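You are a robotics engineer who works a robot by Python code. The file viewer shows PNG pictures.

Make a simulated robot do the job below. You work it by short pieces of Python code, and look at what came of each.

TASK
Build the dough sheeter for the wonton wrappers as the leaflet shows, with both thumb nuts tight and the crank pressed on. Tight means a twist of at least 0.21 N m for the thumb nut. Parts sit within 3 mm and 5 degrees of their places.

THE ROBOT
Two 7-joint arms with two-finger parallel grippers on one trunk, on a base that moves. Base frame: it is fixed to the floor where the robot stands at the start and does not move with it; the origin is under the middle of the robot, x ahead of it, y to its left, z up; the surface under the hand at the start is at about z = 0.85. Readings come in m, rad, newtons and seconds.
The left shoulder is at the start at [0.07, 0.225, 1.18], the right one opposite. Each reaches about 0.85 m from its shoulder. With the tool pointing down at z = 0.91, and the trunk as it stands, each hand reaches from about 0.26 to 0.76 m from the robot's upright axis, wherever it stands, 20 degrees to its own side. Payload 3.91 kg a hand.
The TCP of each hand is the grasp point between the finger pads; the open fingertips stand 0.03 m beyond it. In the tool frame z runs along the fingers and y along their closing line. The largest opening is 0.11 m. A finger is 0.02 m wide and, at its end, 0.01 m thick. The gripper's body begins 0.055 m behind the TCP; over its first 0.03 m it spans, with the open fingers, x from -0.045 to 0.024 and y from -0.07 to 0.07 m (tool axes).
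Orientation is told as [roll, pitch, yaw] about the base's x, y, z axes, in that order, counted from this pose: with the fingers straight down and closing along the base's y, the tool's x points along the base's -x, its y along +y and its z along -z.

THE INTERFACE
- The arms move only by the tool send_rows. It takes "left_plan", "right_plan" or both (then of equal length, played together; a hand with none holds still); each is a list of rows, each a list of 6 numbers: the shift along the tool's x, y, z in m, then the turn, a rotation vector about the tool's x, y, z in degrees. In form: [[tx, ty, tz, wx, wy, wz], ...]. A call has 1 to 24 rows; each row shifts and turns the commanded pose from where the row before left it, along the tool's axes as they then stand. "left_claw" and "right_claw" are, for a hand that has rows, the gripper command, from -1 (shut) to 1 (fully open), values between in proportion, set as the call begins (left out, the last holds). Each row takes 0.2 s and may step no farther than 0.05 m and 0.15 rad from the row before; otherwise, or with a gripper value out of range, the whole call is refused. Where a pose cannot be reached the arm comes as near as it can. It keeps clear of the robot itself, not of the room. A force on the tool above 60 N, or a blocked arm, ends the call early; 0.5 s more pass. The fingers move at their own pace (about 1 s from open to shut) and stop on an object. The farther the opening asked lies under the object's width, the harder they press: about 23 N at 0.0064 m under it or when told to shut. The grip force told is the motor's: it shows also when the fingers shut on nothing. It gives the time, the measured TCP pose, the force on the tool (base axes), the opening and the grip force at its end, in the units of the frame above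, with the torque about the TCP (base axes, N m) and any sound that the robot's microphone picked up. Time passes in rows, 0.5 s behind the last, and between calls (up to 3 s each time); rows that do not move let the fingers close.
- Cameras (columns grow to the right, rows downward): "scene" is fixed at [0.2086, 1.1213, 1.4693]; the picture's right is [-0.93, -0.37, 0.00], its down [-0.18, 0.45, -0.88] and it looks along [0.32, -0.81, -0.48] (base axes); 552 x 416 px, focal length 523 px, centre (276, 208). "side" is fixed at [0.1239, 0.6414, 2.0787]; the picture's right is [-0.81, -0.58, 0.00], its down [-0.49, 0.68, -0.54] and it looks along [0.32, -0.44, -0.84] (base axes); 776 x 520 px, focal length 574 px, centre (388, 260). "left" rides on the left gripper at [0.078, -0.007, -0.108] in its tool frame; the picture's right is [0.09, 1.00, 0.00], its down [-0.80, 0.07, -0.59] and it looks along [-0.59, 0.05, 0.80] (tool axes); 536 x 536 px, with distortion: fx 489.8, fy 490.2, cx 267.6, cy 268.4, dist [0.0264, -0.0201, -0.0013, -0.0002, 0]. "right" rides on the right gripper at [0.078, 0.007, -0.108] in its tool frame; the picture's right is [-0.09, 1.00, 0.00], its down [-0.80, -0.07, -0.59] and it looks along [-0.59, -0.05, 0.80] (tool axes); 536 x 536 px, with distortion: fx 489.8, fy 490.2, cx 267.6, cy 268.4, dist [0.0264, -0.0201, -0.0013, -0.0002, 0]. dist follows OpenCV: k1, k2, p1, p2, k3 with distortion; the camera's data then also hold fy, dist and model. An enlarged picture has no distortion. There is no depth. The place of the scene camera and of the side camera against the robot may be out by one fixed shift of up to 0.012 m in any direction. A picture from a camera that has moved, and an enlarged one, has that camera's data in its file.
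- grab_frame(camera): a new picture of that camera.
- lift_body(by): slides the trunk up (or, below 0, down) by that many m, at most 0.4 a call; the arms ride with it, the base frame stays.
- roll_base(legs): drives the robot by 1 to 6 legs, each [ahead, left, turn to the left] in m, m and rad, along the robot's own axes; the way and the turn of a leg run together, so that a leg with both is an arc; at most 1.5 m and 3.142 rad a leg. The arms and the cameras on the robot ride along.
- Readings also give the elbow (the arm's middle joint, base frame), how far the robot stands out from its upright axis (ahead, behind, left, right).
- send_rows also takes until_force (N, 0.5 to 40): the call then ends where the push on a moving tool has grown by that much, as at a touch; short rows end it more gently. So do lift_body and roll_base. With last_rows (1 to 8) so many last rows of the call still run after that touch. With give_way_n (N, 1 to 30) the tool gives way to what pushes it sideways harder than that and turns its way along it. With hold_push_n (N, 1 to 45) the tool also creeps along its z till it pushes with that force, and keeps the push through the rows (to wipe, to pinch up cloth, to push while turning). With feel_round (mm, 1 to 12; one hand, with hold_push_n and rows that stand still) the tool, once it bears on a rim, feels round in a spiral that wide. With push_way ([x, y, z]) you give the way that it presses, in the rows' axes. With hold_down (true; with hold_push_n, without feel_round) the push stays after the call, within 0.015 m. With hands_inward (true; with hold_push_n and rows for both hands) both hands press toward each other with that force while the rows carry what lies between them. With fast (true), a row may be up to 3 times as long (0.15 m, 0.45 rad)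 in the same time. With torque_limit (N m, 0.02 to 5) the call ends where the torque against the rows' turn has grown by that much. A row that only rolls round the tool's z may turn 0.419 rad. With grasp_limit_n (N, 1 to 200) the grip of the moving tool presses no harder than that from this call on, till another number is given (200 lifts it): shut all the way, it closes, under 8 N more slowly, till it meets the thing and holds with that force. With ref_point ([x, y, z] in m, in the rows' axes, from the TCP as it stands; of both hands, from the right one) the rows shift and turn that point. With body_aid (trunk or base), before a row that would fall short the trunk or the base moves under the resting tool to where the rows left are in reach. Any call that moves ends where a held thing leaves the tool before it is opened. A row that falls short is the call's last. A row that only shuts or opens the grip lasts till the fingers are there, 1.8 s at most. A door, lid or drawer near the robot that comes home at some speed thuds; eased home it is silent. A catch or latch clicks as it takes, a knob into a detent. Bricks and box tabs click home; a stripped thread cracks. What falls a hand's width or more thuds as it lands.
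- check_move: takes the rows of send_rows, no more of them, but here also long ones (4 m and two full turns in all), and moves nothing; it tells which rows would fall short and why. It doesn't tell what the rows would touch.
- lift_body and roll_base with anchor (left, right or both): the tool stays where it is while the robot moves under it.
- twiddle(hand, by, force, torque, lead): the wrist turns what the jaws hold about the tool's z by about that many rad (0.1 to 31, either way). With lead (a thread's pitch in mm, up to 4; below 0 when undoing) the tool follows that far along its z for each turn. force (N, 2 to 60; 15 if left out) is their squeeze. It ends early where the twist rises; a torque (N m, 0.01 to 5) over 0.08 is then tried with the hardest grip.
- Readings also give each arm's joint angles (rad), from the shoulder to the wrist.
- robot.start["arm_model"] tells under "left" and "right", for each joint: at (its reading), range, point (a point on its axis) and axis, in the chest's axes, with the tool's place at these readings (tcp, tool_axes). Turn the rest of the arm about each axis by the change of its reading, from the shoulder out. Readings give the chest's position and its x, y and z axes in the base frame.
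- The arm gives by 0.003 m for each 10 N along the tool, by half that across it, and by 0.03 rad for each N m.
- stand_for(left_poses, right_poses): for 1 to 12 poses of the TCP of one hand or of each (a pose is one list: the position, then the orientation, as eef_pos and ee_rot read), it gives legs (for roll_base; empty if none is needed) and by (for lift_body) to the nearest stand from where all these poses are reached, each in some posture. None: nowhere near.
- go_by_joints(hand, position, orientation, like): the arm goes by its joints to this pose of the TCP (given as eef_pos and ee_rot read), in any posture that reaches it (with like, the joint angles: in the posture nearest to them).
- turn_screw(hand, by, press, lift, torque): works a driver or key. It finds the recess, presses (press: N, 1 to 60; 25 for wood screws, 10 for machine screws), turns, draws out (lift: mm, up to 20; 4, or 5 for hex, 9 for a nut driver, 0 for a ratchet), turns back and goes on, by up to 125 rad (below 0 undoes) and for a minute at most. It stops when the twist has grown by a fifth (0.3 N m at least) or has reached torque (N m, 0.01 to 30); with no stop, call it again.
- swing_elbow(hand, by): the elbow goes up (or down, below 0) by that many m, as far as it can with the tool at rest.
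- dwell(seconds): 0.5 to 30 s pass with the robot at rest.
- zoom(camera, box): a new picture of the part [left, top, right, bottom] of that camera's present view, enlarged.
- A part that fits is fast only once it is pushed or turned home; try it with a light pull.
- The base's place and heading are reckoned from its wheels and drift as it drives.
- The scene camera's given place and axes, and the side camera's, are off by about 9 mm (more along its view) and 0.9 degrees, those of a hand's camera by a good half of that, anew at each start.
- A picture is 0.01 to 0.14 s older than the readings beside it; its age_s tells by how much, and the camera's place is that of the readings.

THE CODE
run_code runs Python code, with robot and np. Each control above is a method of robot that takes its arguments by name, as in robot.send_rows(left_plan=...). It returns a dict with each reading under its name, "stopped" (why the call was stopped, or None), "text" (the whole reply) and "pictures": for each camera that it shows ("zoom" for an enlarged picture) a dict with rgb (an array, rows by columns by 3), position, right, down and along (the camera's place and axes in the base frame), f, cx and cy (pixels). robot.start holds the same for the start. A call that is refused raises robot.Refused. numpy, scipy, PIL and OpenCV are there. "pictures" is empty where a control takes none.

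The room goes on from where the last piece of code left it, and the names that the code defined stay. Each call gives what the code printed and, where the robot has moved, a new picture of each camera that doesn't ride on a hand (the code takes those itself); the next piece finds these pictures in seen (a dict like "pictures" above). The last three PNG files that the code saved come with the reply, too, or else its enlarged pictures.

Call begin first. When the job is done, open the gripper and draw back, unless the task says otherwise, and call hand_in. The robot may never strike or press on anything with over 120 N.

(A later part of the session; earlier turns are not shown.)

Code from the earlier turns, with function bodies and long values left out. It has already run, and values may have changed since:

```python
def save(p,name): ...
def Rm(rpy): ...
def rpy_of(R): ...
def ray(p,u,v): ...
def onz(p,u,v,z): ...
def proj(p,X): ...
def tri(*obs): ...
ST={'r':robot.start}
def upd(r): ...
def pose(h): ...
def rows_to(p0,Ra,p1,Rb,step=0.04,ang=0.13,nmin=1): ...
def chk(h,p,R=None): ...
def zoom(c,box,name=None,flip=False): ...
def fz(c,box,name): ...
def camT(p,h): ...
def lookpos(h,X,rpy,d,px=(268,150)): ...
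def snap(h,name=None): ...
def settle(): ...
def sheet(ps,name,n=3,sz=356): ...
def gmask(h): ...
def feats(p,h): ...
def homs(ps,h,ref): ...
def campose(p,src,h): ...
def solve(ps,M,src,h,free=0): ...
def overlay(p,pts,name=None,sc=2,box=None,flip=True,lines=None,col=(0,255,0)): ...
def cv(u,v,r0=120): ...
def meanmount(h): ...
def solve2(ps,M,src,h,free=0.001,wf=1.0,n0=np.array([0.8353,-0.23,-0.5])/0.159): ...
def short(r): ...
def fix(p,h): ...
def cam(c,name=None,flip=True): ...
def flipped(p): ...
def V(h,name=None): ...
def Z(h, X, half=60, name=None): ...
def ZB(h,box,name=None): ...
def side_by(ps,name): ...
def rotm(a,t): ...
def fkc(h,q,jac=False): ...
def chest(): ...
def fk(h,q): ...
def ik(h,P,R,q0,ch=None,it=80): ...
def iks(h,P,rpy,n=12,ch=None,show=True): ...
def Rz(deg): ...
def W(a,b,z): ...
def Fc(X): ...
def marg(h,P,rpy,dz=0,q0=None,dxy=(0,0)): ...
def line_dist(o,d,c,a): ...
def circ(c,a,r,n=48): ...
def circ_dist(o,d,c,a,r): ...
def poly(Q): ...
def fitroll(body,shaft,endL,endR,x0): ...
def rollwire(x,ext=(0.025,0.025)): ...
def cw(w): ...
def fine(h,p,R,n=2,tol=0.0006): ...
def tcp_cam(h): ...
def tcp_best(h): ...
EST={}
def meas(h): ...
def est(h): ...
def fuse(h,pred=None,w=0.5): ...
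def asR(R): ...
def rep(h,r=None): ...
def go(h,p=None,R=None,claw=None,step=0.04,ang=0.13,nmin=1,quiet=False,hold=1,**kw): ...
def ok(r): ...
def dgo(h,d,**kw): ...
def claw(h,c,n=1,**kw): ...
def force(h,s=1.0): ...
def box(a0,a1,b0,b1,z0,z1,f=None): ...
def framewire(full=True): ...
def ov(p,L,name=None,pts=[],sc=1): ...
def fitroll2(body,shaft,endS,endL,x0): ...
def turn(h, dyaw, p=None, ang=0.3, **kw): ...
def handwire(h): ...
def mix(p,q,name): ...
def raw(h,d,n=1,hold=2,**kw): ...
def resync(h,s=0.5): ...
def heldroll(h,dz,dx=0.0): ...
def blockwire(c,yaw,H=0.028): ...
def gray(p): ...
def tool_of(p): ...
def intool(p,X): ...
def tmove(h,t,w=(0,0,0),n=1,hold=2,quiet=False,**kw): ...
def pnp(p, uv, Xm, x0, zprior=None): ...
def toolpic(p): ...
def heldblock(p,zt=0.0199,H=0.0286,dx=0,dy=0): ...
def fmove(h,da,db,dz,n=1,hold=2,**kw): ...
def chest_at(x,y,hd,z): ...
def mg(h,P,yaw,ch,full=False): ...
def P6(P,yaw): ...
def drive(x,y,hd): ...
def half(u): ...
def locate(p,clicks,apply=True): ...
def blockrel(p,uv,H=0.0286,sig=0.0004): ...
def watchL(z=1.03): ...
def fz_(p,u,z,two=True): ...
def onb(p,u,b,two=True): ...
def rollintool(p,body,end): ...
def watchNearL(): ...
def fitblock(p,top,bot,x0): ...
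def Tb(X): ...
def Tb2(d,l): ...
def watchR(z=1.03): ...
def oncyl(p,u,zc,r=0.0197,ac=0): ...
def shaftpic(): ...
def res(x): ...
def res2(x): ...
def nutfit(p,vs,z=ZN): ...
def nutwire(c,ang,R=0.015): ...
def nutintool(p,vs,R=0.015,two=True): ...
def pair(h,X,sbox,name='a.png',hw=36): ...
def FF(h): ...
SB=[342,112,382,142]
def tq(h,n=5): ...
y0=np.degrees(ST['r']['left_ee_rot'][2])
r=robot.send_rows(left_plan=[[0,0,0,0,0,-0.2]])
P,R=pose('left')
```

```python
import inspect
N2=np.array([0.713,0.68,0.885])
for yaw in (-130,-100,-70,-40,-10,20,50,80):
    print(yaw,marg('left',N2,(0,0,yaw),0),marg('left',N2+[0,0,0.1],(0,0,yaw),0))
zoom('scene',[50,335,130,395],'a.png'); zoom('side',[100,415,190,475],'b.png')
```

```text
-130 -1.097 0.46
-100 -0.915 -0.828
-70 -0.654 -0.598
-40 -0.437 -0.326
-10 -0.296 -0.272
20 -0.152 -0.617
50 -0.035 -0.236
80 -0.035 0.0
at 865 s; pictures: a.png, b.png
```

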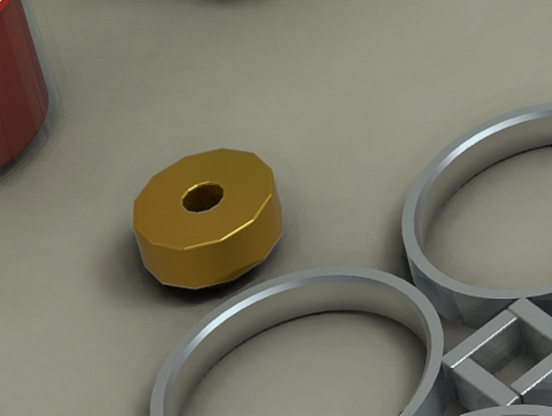

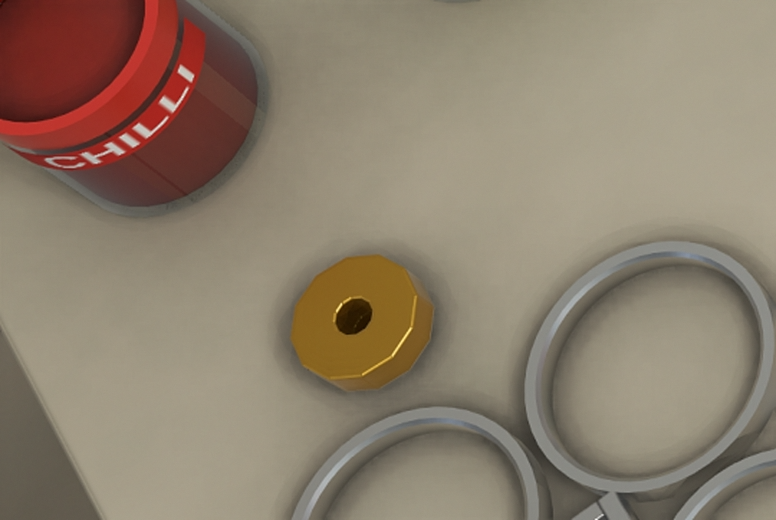

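```python
p=zoom('side',[100,415,190,475])
n2=onz(p,353,315,0.8685); print('nut',n2,Tb(n2))
for nm,(u,v,z) in {'ringA':(440,408,0.8625),'ringB':(527,380,0.8625),'ringB2':(545,310,0.8625),'jarfoot':(200,205,0.8505),'jarfoot2':(250,150,0.8505),'jartop':(150,85,0.92)}.items():
    X=onz(p,u,v,z); d=X[:2]-n2[:2]; print(nm,X.round(3),np.hypot(*d).round(3),np.degrees(np.arctan2(d[1],d[0])).round())
for (d,l,hd,z) in [(0.083,0.177,-18,1.37),(0.083,0.177,-18,1.32),(0.12,0.35,-15,1.435),(0.15,0.45,-15,1.435),(0.15,0.45,-15,1.38)]:
    xy=Tb2(d,l); ch=chest_at(xy[0],xy[1],hd,z)
    print((d,l,hd,z),[ (yaw,mg('left',[n2[0],n2[1],0.885],yaw,ch)) for yaw in (-160,-130,-100,-70,-40,-10,20,50)])
for (d,l,hd,z) in [(0.083,0.177,-18,1.435),(0.083,0.02,-18,1.435),(0.06,0.02,-15,1.435),(0.083,0.05,-18,1.435)]:
    xy=Tb2(d,l); ch=chest_at(xy[0],xy[1],hd,z)
    print((d,l,hd,z),[ (yaw,mg('left',W(0.0179,-0.0763,1.07),yaw,ch)) for yaw in (-190,-160,-130,-100,-70,-40,-10,20,50)])
```

```text
nut [0.7197 0.6857 0.8685] [0.522 0.846 0.868]
ringA [0.689 0.689 0.862] 0.031 175.0
ringB [0.677 0.672 0.862] 0.045 -162.0
ringB2 [0.686 0.658 0.862] 0.044 -141.0
jarfoot [0.78 0.69 0.85] 0.06 4.0
jarfoot2 [0.78  0.674 0.85 ] 0.062 -11.0
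jartop [0.774 0.676 0.92 ] 0.055 -10.0
(0.083, 0.177, -18, 1.37) [(-160, 0.26), (-130, 0.26), (-100, 0.26), (-70, 0.26), (-40, 0.26), (-10, 0.27), (20, 0.28), (50, 0.25)]
(0.083, 0.177, -18, 1.32) [(-160, 0.42), (-130, 0.43), (-100, 0.43), (-70, 0.43), (-40, 0.44), (-10, 0.44), (20, 0.42), (50, 0.39)]
(0.12, 0.35, -15, 1.435) [(-160, 0.62), (-130, 0.64), (-100, 0.65), (-70, 0.67), (-40, 0.69), (-10, 0.69), (20, 0.67), (50, 0.25)]
(0.15, 0.45, -15, 1.435) [(-160, 0.62), (-130, 0.64), (-100, 0.65), (-70, 0.67), (-40, 0.69), (-10, 0.69), (20, 0.52), (50, 0.05)]
(0.15, 0.45, -15, 1.38) [(-160, 0.6), (-130, 0.59), (-100, 0.59), (-70, 0.59), (-40, 0.58), (-10, 0.58), (20, 0.46), (50, -0.01)]
(0.083, 0.177, -18, 1.435) [(-190, 0.03), (-160, 0.04), (-130, 0.04), (-100, 0.04), (-70, 0.05), (-40, 0.05), (-10, -0.01), (20, 0.01), (50, 0.02)]
(0.083, 0.02, -18, 1.435) [(-190, 0.4), (-160, 0.39), (-130, 0.38), (-100, 0.37), (-70, 0.34), (-40, 0.27), (-10, 0.13), (20, 0.42), (50, 0.39)]
(0.06, 0.02, -15, 1.435) [(-190, 0.4), (-160, 0.38), (-130, 0.37), (-100, 0.36), (-70, 0.33), (-40, 0.28), (-10, 0.07), (20, 0.41), (50, 0.42)]
(0.083, 0.05, -18, 1.435) [(-190, 0.39), (-160, 0.38), (-130, 0.37), (-100, 0.36), (-70, 0.33), (-40, 0.25), (-10, 0.16), (20, 0.4), (50, 0.38)]
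at 865 s; pictures: 1192_zoom.png
```

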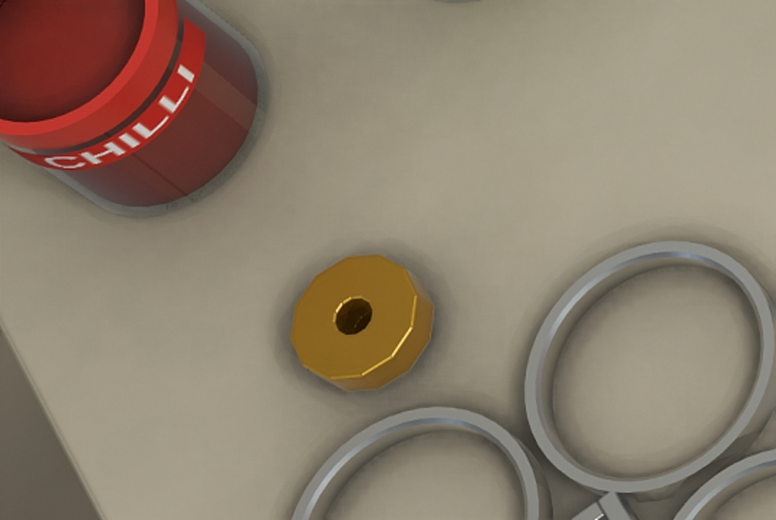

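```python
xy=Tb2(0.12,0.35); drive(xy[0],xy[1],-15); EST.clear()
print(ST['r']['robot x, y, heading'])
rep('left')
tgt=np.array([n2[0]-0.01,n2[1],1.10])
print(chk('left',tgt,(0,0,-5)))
```

```text
[0.2061, 0.3127, -0.259] None
left pos [0.5404 0.2036 1.1387] rpy [ 0.5  0.2 -7.6] F [-0.3, -1.0, 0.1] T [0.02, -0.03, -0.02] w 0.0505 gf 0.1 stop None t 867.8
right pos [ 0.503  -0.0006  1.1941] rpy [ -0.1 -32.1  82. ] F [0.1, -0.6, 0.6] T [0.03, 0.01, 0.01] w 0.1099 gf 0.1 stop None t 867.8
[0.2061, 0.3127, -0.259]
left pos [0.5404 0.2036 1.1387] rpy [ 0.5  0.2 -7.6] F [-0.3, -1.0, 0.1] T [0.02, -0.03, -0.02] w 0.0505 gf 0.1 stop None t 867.8
left hand would fall short: row 3, 4, 5, 6, 7 (row 3: joint 3, 7 at its end (1 is at the shoulder); short by 0.042 m and 0.0 rad; another posture of the arm reaches the last pose; with body_aid the robot looks for a place from which the rows are in reach)
{'stopped': None, 'text': 'left hand would fall short: row 3, 4, 5, 6, 7 (row 3: joint 3, 7 at its end (1 is at the shoulder); short by 0.042 m and 0.0 rad; another posture of the arm reaches the last pose; with body_aid the robot looks for a place from which the rows are in reach)', 'left hand would fall short': 'row 3, 4, 5, 6, 7 (row 3: joint 3, 7 at its end (1 is at the shoulder); short by 0.042 m and 0.0 rad; another posture of the arm reaches the last pose; with body_aid the robot looks for a place from which the rows are in reach)', 'pictures': {}}
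at 868 s; pictures: scene, side
```

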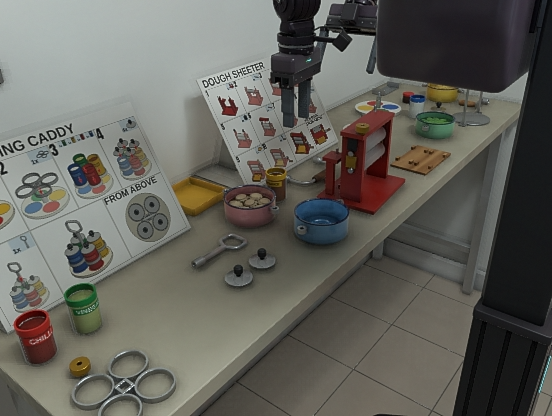

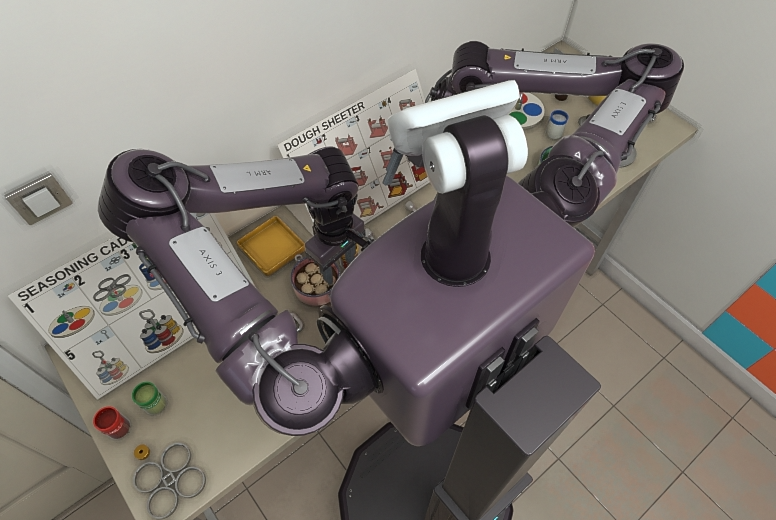

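```python
turn('left',90,p=[0.58,0.36,1.14])
turn('left',92,p=[0.68,0.62,1.12])
print(ST['r']['left_joint angles'])
go('left',[n2[0]-0.003,n2[1],0.99],(0,0,175),step=0.025)
print(ST['r']['left_joint angles'])
p=V('left','a.png'); pz=Z('left',n2,60,'b.png')
```

```text
left pos [0.5797 0.3597 1.1404] rpy [ 0.7  0.1 82.5] F [0.6, 0.2, 0.0] T [0.01, -0.01, 0.01] w 0.0505 gf 0.0 stop None t 870.8
left pos [0.68   0.6203 1.1193] rpy [  0.8   0.2 174.3] F [0.1, 0.2, 0.6] T [-0.03, -0.03, -0.04] w 0.0505 gf 0.1 stop None t 874.3
[1.909, 1.503, -2.108, 1.934, -1.361, -0.038, -0.986]
left pos [0.7163 0.6858 0.9905] rpy [  0.2   0.2 174.9] F [-0.4, 0.5, 0.0] T [0.02, -0.01, 0.03] w 0.0505 gf 0.0 stop None t 876.1
[1.641, 1.347, -2.248, 1.552, -0.953, 0.028, -1.189]
at 876 s; pictures: scene, side, a.png, b.png
```

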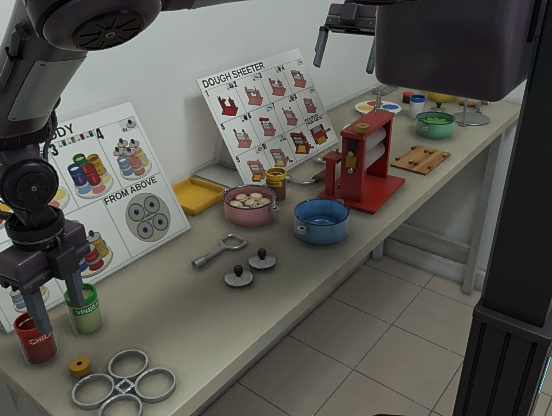

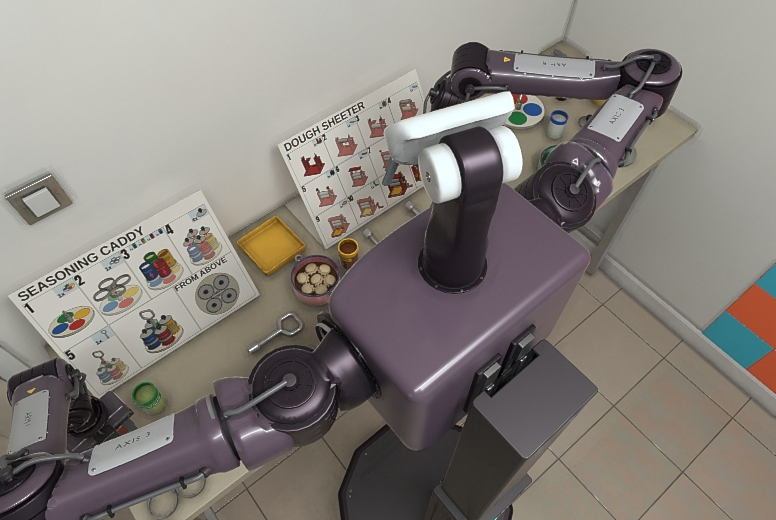

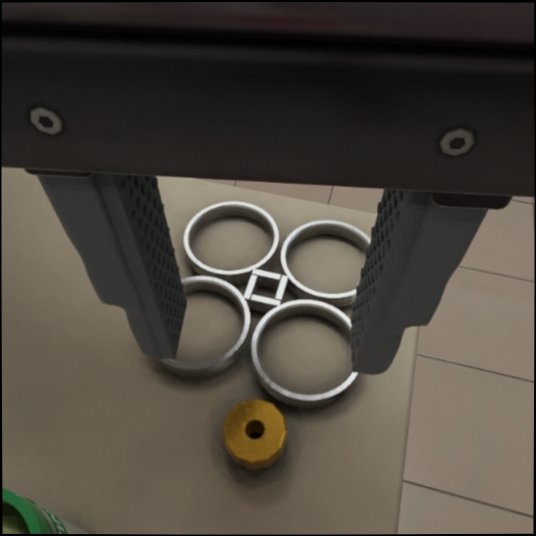

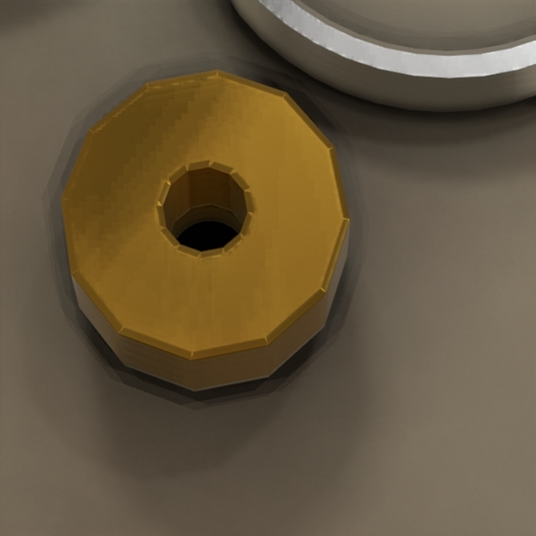

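```python
vs=[(217,71),(286,91),(334,148),(349,219),(326,290),(267,342),(193,359),(121,333),(73,275),(62,203),(89,132),(146,83)]
res=nutfit(pz,vs); print(res)
pts=np.array([onz(pz,u,v,0.8689) for u,v in vs]); c=pts.mean(0); d=pts-c
print(c,np.hypot(d[:,0],d[:,1]).round(4),(np.degrees(np.arctan2(d[:,1],d[:,0]))%30).round(1))
for u,v in [(240,10),(310,50),(440,78),(530,62)]:
    X=onz(pz,u,v,0.8615); dd=X-c; print(X.round(4),np.hypot(dd[0],dd[1]).round(4),np.degrees(np.arctan2(dd[1],dd[0])).round())
```

```text
nut [0.7139 0.6796 0.8685] R [0.0147 0.015  0.0148 0.0148 0.0148 0.0147 0.0149 0.0149 0.0149 0.0148 0.0147 0.0149] vertex angle -4.284866644776984
(array([0.7139, 0.6796, 0.8685]), np.float64(-4.284866644776984))
[0.7142 0.6796 0.8689] [0.0148 0.0151 0.0148 0.0148 0.0147 0.0146 0.0148 0.0148 0.0148 0.0148 0.0148 0.0149] [25.5 25.8 25.  25.5 25.9 25.1 25.7 25.8 26.  26.8 26.1 25.3]
[0.6894 0.6831 0.8615] 0.025 172.0
[0.6942 0.6909 0.8615] 0.0229 151.0
[0.6976 0.7051 0.8615] 0.0304 123.0
[0.6959 0.7151 0.8615] 0.04 117.0
at 876 s; pictures: none, as the robot has not moved
```

```python
c2=np.array([0.7140,0.6796])
go('left',[c2[0],c2[1],0.965],(0,0,160.7),claw=cw(0.046),step=0.015)
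pz=Z('left',[c2[0],c2[1],0.8685],60,'b.png')
ps=zoom('scene',[0,220,200,370],'a.png')
```

```text
left pos [0.7144 0.68   0.9644] rpy [ -0.   -0.1 160.8] F [-0.7, -0.6, 0.4] T [0.01, -0.01, -0.03] w 0.0454 gf 0.1 stop None t 877.1
at 877 s; pictures: scene, side, b.png, a.png
```

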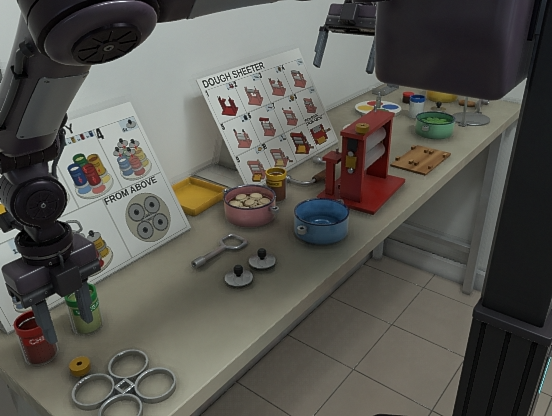

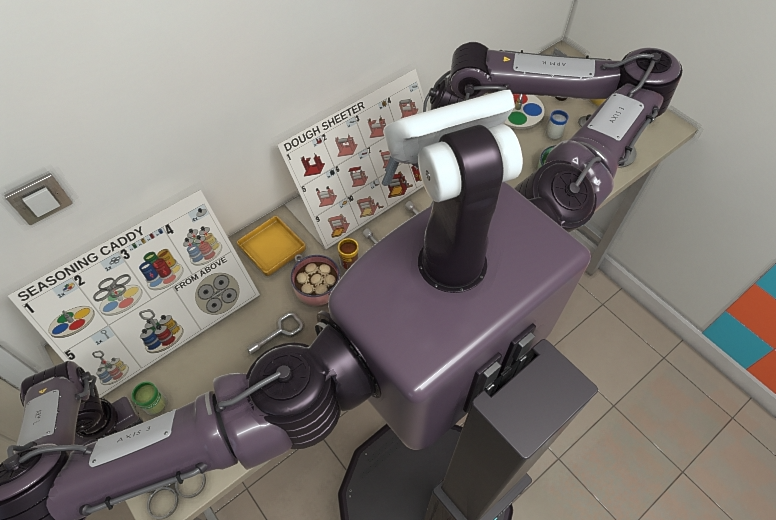

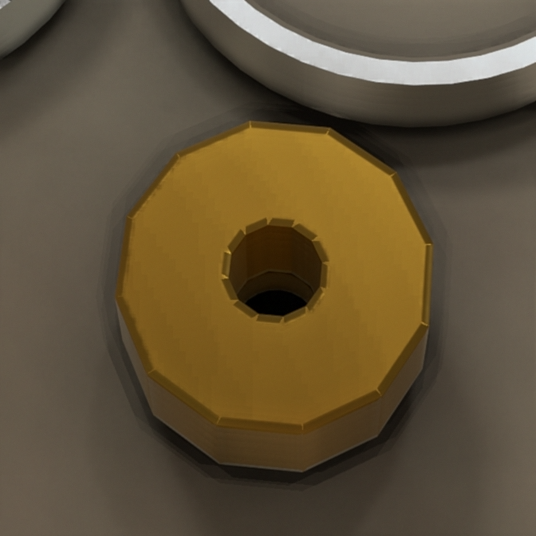

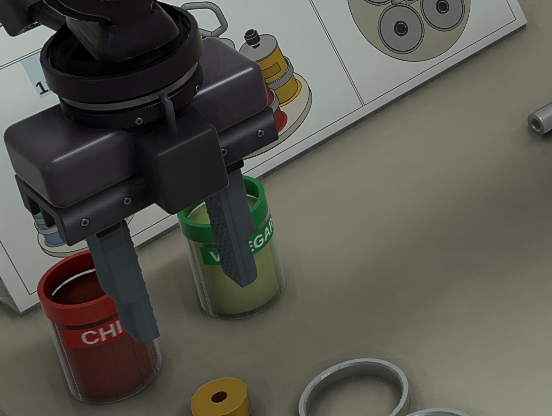

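```python
vs=[(251,121),(329,128),(395,173),(432,244),(427,324),(379,394),(303,431),(218,423),(149,373),(116,297),(128,217),(178,156)]
print(nutfit(pz,vs)); print(nutintool(pz,vs))
# jar: foot front point and rim front point
F_=onz(ps,125,401,0.8505); print('foot',F_)
for z in (0.91,0.92,0.93,0.94): print(z,proj(ps,[F_[0],F_[1],z]))
```

```text
nut [0.7147 0.6805 0.8685] R [0.0148 0.0148 0.0147 0.0147 0.0147 0.0146 0.0147 0.0147 0.0147 0.0148 0.0147 0.0145] vertex angle -4.685136616402069
(array([0.7147, 0.6805, 0.8685]), np.float64(-4.685136616402069))
in tool [-0.0893  0.0336  0.2779  0.015 ] per mm z [-0.4243  0.1049  1.      0.0394]
[-0.0893  0.0336  0.2779]
foot [0.7728 0.6947 0.8505]
0.91 [102.1197 322.6534]
0.92 [ 98.1096 308.9319]
0.93 [ 94.0504 295.0426]
0.94 [ 89.9412 280.9823]
at 877 s; pictures: none, as the robot has not moved
```

```python
print(nutintool(pz,vs,two=False))
go('left',[0.7144,0.6801,0.915],(0,0,160.5),step=0.012)
go('left',[0.7144,0.6801,0.8845],(0,0,160.5),step=0.006,until_force=4)
pz=ZB('left',[190,240,350,400],'b.png')
ps=zoom('scene',[30,310,150,400],'a.png')
```

```text
in tool [-0.0011  0.0003  0.0987  0.015 ] per mm z [-0.3641  0.0328  1.      0.0742]
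[-0.0011  0.0003  0.0987]
left pos [0.7147 0.68   0.915 ] rpy [ -0.2  -0.  160.5] F [-0.2, 0.9, 0.7] T [0.01, 0.01, 0.03] w 0.0454 gf 0.1 stop None t 878.4
left pos [0.7145 0.6802 0.8849] rpy [  0.   -0.  160.5] F [0.5, -0.1, -0.5] T [0.0, 0.03, 0.01] w 0.0454 gf 0.0 stop None t 880.3
at 880 s; pictures: scene, side, b.png, a.png
```

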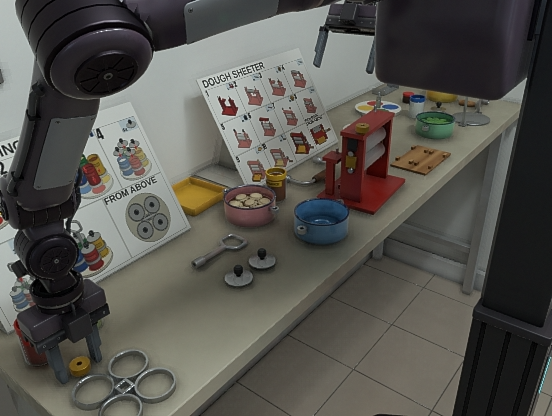

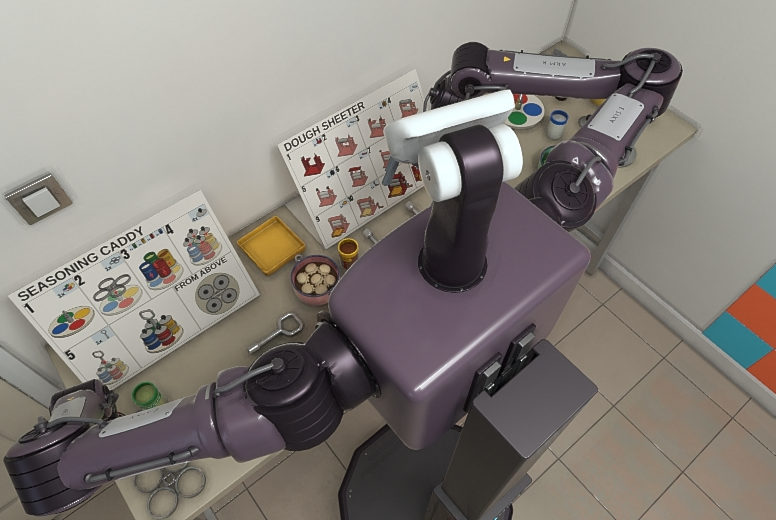

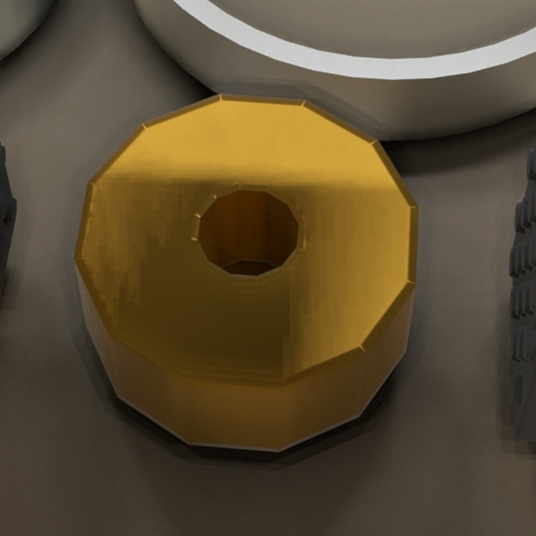

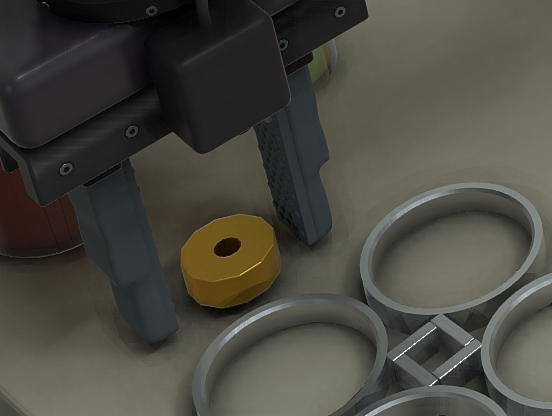

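```python
vs=[(220,94),(305,102),(377,141),(418,208),(416,285),(365,352),(282,384),(187,375),(111,328),(76,259),(90,183),(142,123)]
o=nutintool(pz,vs,two=False)
if abs(o[0])>0.0004 or abs(o[1])>0.0004:
    tmove('left',[o[0],o[1],0])
claw('left',-1,5)
P,R=pose('left')
tmove('left',[0,0,-0.03],n=5)
pz=ZB('left',[190,240,350,400],'b.png')
ps=zoom('scene',[30,290,150,380],'a.png')
```

```text
in tool [-0.0029  0.0006  0.0183  0.015 ] per mm z [-0.6194  0.057   1.      0.1234]
left pos [0.7118 0.6806 0.885 ] rpy [  0.    0.1 160.5] F [-0.02, -0.04, 0.4] T [0.02, 0.02, -0.03] w 0.0454 gf 0.1 stop None t 881.1
left pos [0.7118 0.6807 0.8855] rpy [  0.   -0.  160.5] F [-0.36, 0.28, 1.38] T [0.01, -0.01, 0.0] w 0.0282 gf 22.8 stop None t 882.7
left pos [0.7121 0.6803 0.9153] rpy [  0.1  -0.  160.5] F [0.16, -0.09, -0.44] T [0.01, -0.03, -0.04] w 0.0282 gf 23.1 stop None t 884.2
at 884 s; pictures: scene, side, b.png, a.png
```

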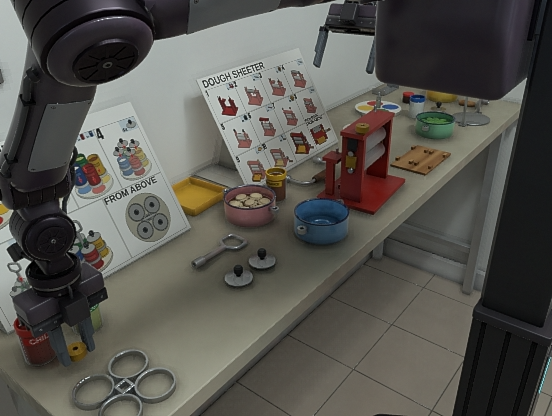

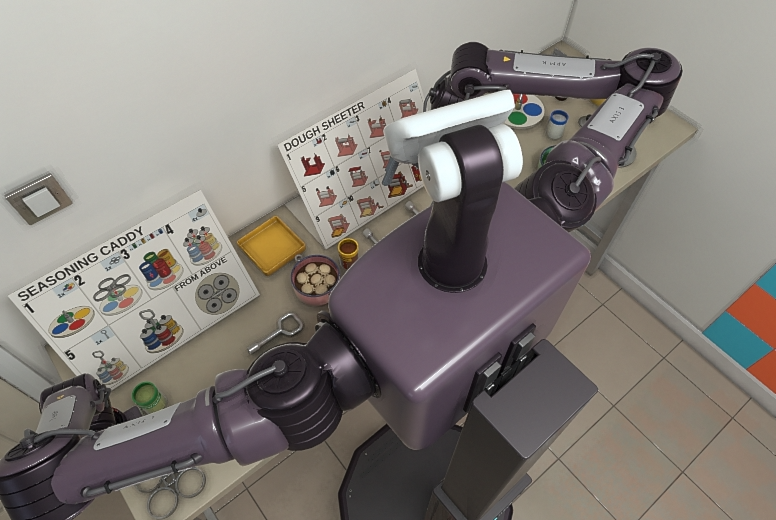

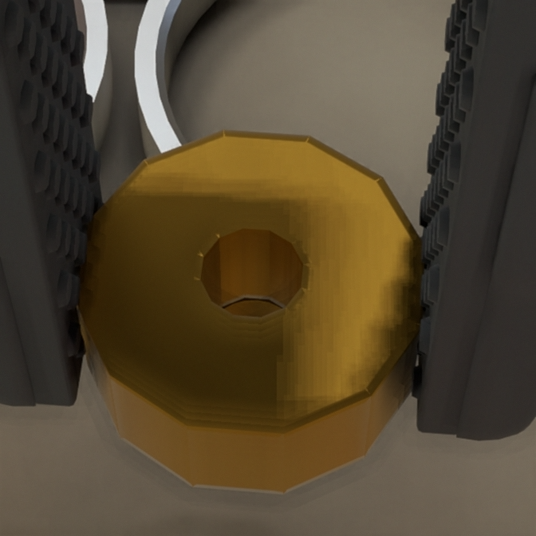

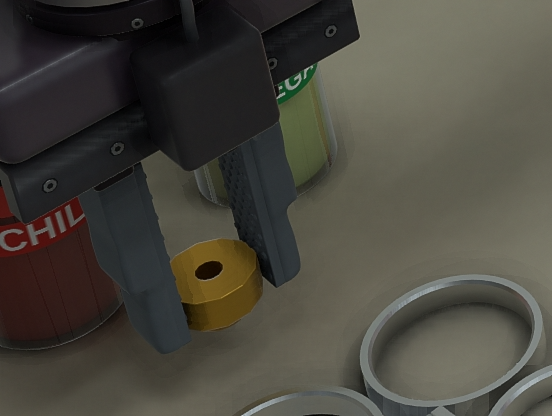

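```python
vs=[(224,131),(310,137),(382,177),(422,245),(420,322),(370,393),(286,432),(190,427),(114,381),(78,308),(93,223),(146,161)]
o=nutintool(pz,vs,R=0.0148,two=False); NO=np.array(o)
go('left',[0.70,0.66,1.02],(0,0,160.5),step=0.02)
go('left',[0.62,0.50,1.15],(0,0,140),step=0.025)
go('left',[0.57,0.27,1.16],(0,0,100),step=0.025)
print(ST['r']['left_joint angles'], ST['r']['right_elbow'],ST['r']['stands out'])
print(Tb2(0.083,0.04))
```

```text
in tool [ 0.0021 -0.      0.0168  0.0148] per mm z [-0.5852  0.0526  1.      0.1233]
left pos [0.6996 0.6593 1.0199] rpy [  0.1  -0.1 160.6] F [-0.5, 0.2, -0.7] T [0.03, 0.01, 0.02] w 0.0282 gf 22.9 stop None t 886.0
left pos [0.6199 0.4995 1.1497] rpy [ -0.2  -0.  139.9] F [-0.1, -0.1, -1.4] T [0.0, 0.02, 0.0] w 0.0282 gf 23.0 stop None t 888.5
left pos [0.5692 0.2725 1.1604] rpy [  0.1   0.1 100.4] F [-0.2, 0.1, -0.9] T [0.01, 0.01, 0.02] w 0.0282 gf 23.5 stop None t 891.9
[1.909, 0.408, -1.929, 2.121, -1.222, 0.152, -1.014] [0.1997, -0.2216, 1.4459] [0.441, 0.265, 0.394, 0.591]
[0.0904 0.0176]
at 892 s; pictures: scene, side
```

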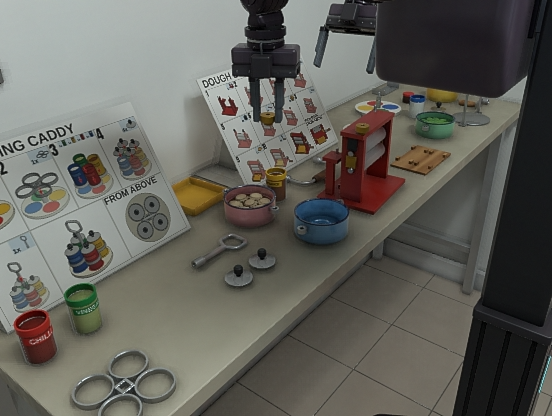

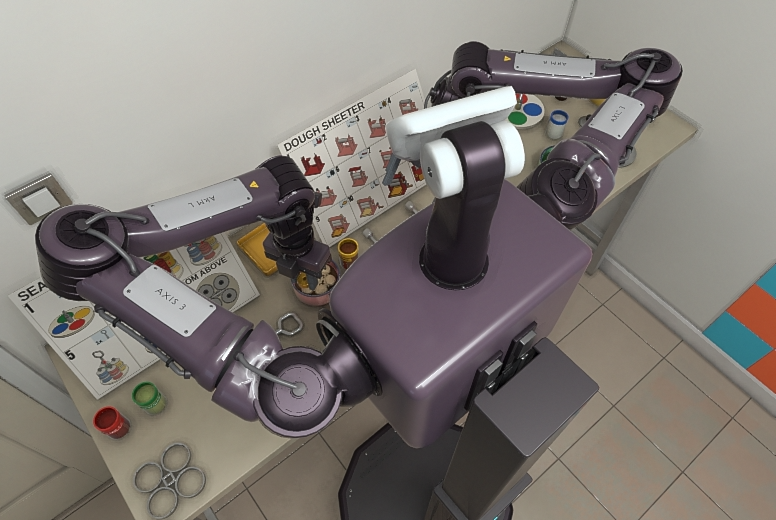

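```python
drive(0.0904,0.0176,-18); EST.clear()
SR=W(0.0179,-0.0763,1.0515)
print(SR)
pl=V('left','a.png'); pr=V('right','b.png')
print(proj(pl,SR),proj(pr,SR))
```

```text
[0.0931, 0.0179, -0.311] None
left pos [ 0.4518 -0.0444  1.1604] rpy [ 0.1  0.  97.6] F [-0.6, -0.6, -0.3] T [0.05, 0.0, 0.01] w 0.0282 gf 23.1 stop None t 895.4
right pos [ 0.3719 -0.3128  1.1931] rpy [ -0.2 -32.1  79.3] F [-0.8, 0.6, -1.2] T [0.01, -0.03, 0.0] w 0.1099 gf 0.0 stop None t 895.4
[ 0.4579 -0.1308  1.0515]
[225.6556 679.2447] [337.6976 348.4804]
at 895 s; pictures: scene, side, a.png, b.png
```

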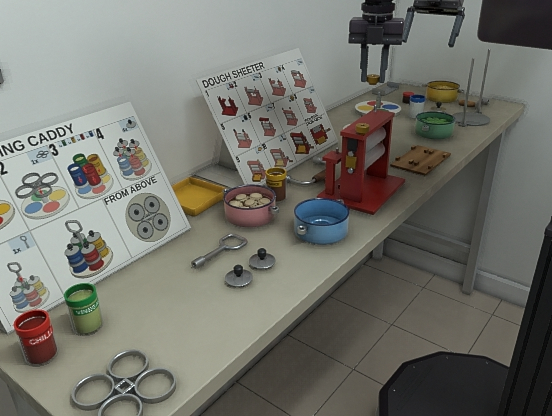

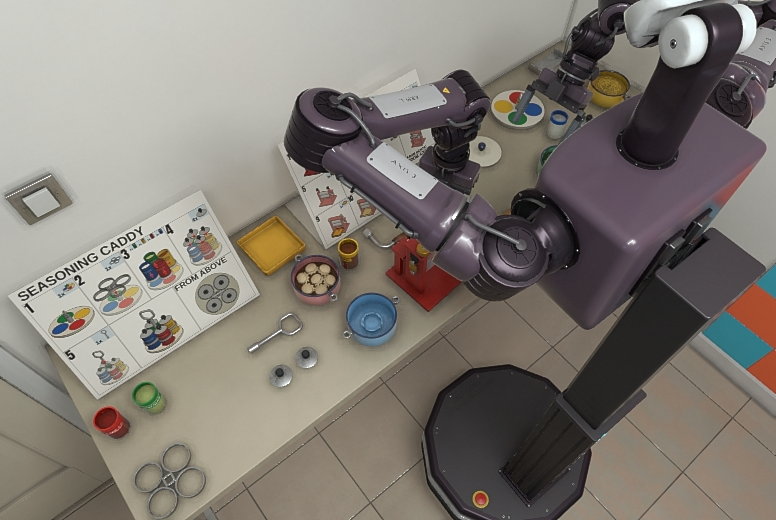

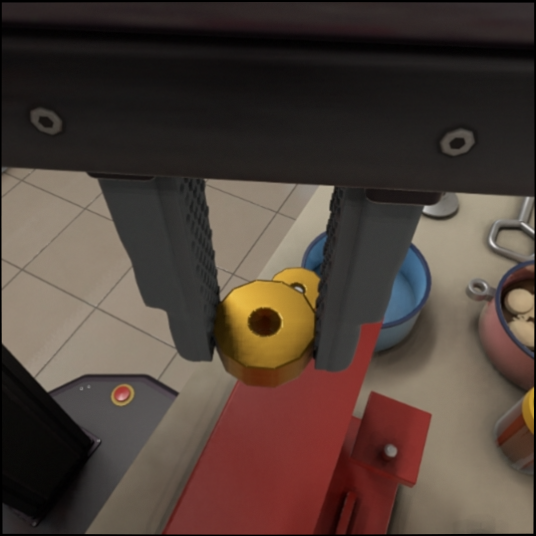

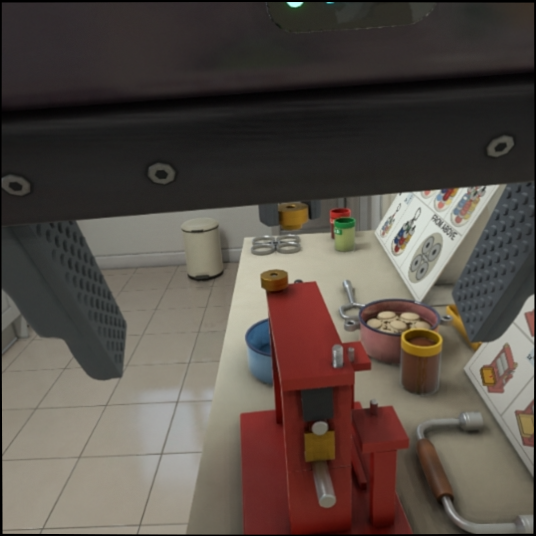

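```python
yawN=169.4
Rn=Rm((0,0,yawN)) if True else None
off=Rn@np.array([NO[0],NO[1],0])
print(off)
turn('left',yawN-97.6,p=[SR[0]-off[0],SR[1]-off[1],1.15])
go('left',[SR[0]-off[0],SR[1]-off[1],1.128],(0,0,yawN),step=0.008)
print(ST['r']['left_joint angles'])
pl=Z('left',SR,60,'a.png'); pr=Z('right',SR+[0,0,0.02],55,'b.png'); V('left','c.png')
print(proj(pl,SR),proj(pr,SR))
```

```text
[-0.0021  0.0005  0.    ]
left pos [ 0.4596 -0.1311  1.1496] rpy [  0.1  -0.1 169.5] F [1.1, 0.6, 0.0] T [-0.02, 0.01, 0.06] w 0.0282 gf 23.1 stop None t 897.6
left pos [ 0.4596 -0.1309  1.1284] rpy [  0.   -0.1 169.3] F [0.2, -0.3, -0.8] T [0.01, 0.03, 0.0] w 0.0282 gf 22.5 stop None t 898.7
[1.782, 0.129, -1.913, 1.785, -1.218, 0.136, 0.201]
[263.0232 263.818 ] [266.8949 377.86  ]
at 899 s; pictures: scene, side, a.png, b.png, c.png
```

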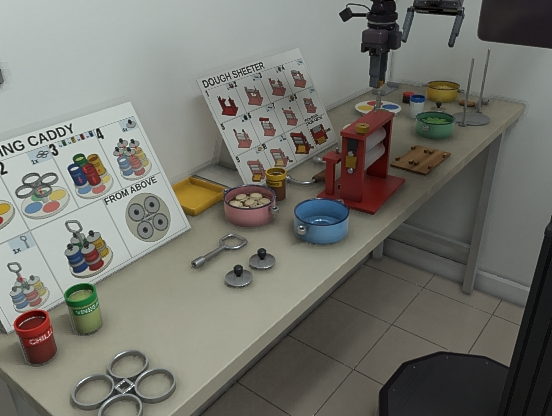

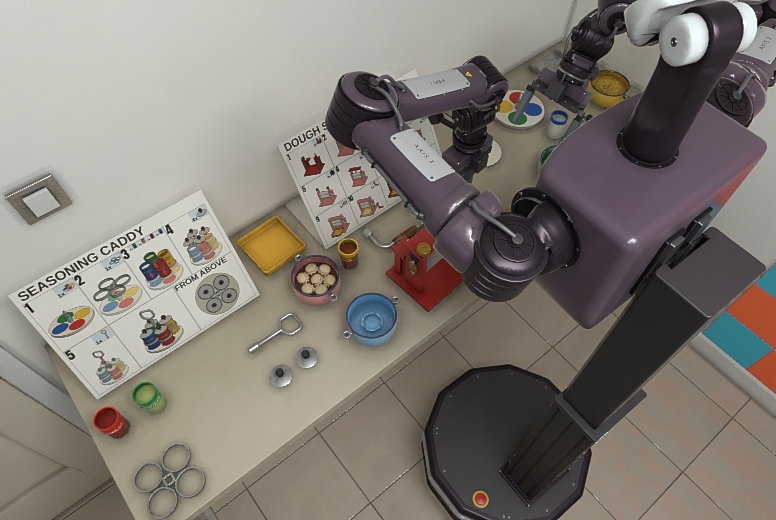

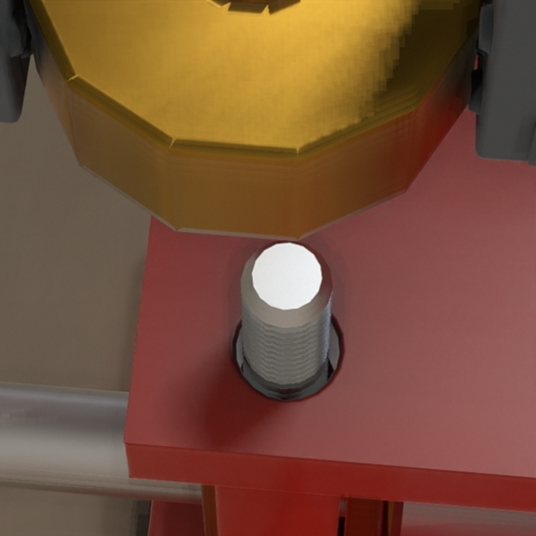

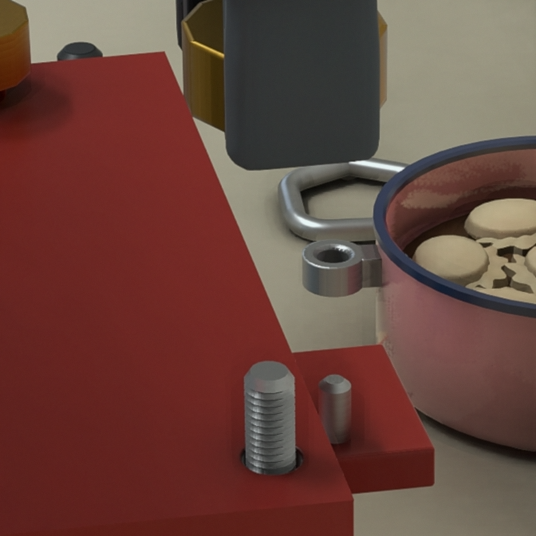

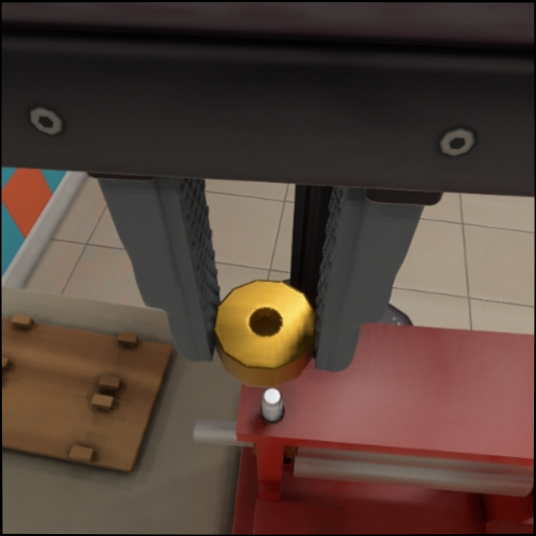

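```python
sL=onz(pl,287,276,1.0515); print('stud by left cam',sL, 'tri',tri((pl,287,276),(pr,270,369)))
P,R=pose('left'); R=Rm(np.degrees(ST['r']['left_ee_rot']))
nut=np.array(P)+R@np.array([NO[0],NO[1],0.02]); print('nut',nut)
d=sL-nut; print('stud-nut (base)',d,' in tool',R.T@d)
# right camera: lateral offset
bn=Fc(nut)[1]
print('right cam: nut',Fc(onb(pr,285,60,bn)),'stud',Fc(onb(pr,270,369,bn)),'nut pred',Fc(nut), proj(pr,nut))
```

```text
stud by left cam [ 0.4592 -0.1289  1.0515] tri (array([ 0.4592, -0.1289,  1.0517]), [1.5627051450773744e-05, 1.5627051450697813e-05])
nut [ 0.4587 -0.1297  1.109 ]
stud-nut (base) [ 0.0004  0.0008 -0.0575]  in tool [0.0064 0.0009 0.0571]
Traceback (most recent call last):
  File "code154", line 7, in <module>
    print('right cam: nut',Fc(onb(pr,285,60,bn)),'stud',Fc(onb(pr,270,369,bn)),'nut pred',Fc(nut), proj(pr,nut))
                              ~~~^^^^^^^^^^^^^^
  File "code81", line 5, in onb
    u=half(u) if two else u; o,d=ray(p,*u); o=Fc(o); d=Rz(FR['yaw']).T@d; return o+d*(b-o[1])/d[1]
      ~~~~^^^
  File "code77", line 3, in half
    def half(u): return ((u[0]+0.5)/2-0.5,(u[1]+0.5)/2-0.5)
                          ~^^^
TypeError: 'int' object is not subscriptable
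at 899 s; pictures: none, as the robot has not moved
```

```python
R=Rm(ST['r']['left_ee_rot']); P=np.array(ST['r']['left_eef_pos'])
print(R.round(3))
nut=P+R@np.array([NO[0],NO[1],0.022]); print('nut',nut)
d=sL-nut; print('stud-nut (base)',d,' in tool',R.T@d)
bn=Fc(nut)[1]
print('right cam: nut',onb(pr,(285,60),bn,two=False),'stud',onb(pr,(270,369),bn,two=False),'nut pred',Fc(nut), proj(pr,nut))
```

```text
[[ 0.983 -0.186 -0.002]
 [-0.186 -0.983  0.   ]
 [-0.002  0.    -1.   ]]
nut [ 0.4607 -0.13    1.1071]
stud-nut (base) [-0.0015  0.0011 -0.0556]  in tool [-0.0016 -0.0008  0.0556]
right cam: nut [ 0.0216 -0.075   1.1044] stud [ 0.0187 -0.075   1.0522] nut pred [ 0.0205 -0.075   1.1071] [277.6974  44.0469]
at 899 s; pictures: none, as the robot has not moved
```

```python
tmove('left',[-0.002,-0.0008,0.0375],n=6)
pr=Z('right',SR+[0,0,0.005],36,'b.png'); ps=zoom('scene',[360,92,400,122],'a.png')
print(proj(pr,sL))
```

```text
left pos [ 0.4582 -0.1298  1.0905] rpy [  0.1  -0.1 169.4] F [-0.26, 0.19, -1.36] T [0.0, -0.01, -0.04] w 0.0282 gf 22.9 stop None t 900.4
[271.2094 297.5078]
at 900 s; pictures: scene, side, b.png, a.png
```

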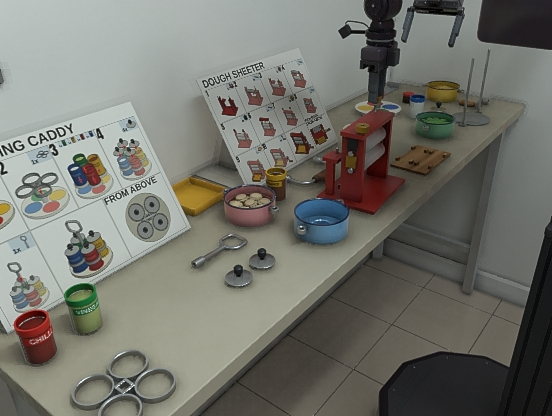

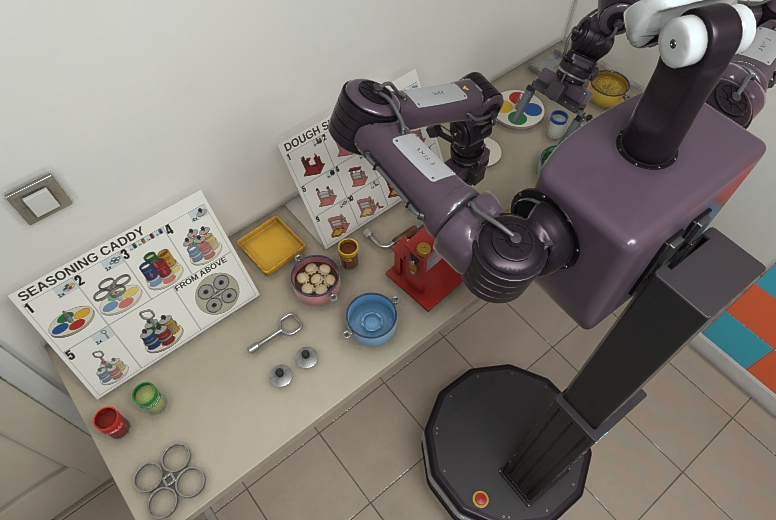

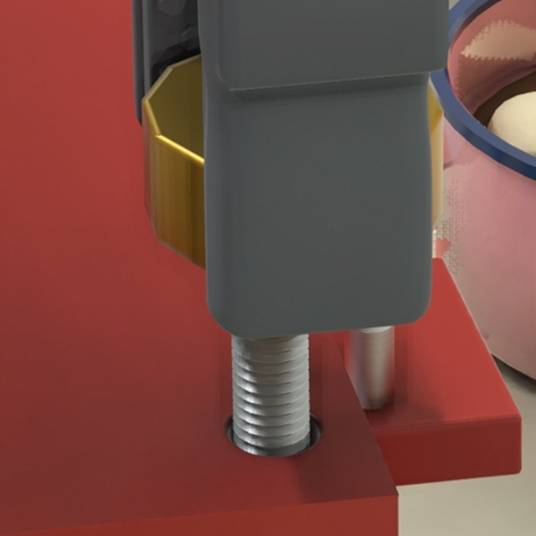

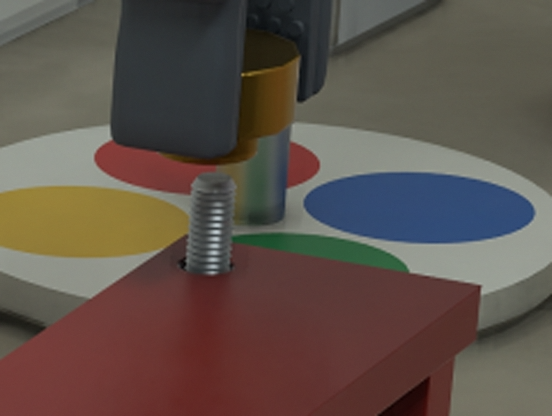

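```python
bn=Fc(sL)[1]
a1=onb(pr,(294,165),bn,two=False); a2=onb(pr,(270.5,345),bn,two=False); a3=onb(pr,(272,430),bn,two=False); print(a1,a2,a3)
da=(a2[0]+a3[0])/2-a1[0]; print(da)
fmove('left',da,0,0)
pr=Z('right',SR+[0,0,0.005],36,'b.png'); ps=zoom('scene',[360,92,400,122],'a.png')
```

```text
[ 0.0214 -0.0742  1.0665] [ 0.0187 -0.0742  1.0459] [ 0.0188 -0.0742  1.0356]
-0.002648233710940036
left pos [ 0.4556 -0.1291  1.0905] rpy [  0.1  -0.1 169.4] F [0.33, 0.07, -0.66] T [-0.01, 0.0, 0.04] w 0.0282 gf 23.0 stop None t 901.1
at 901 s; pictures: scene, side, b.png, a.png
```

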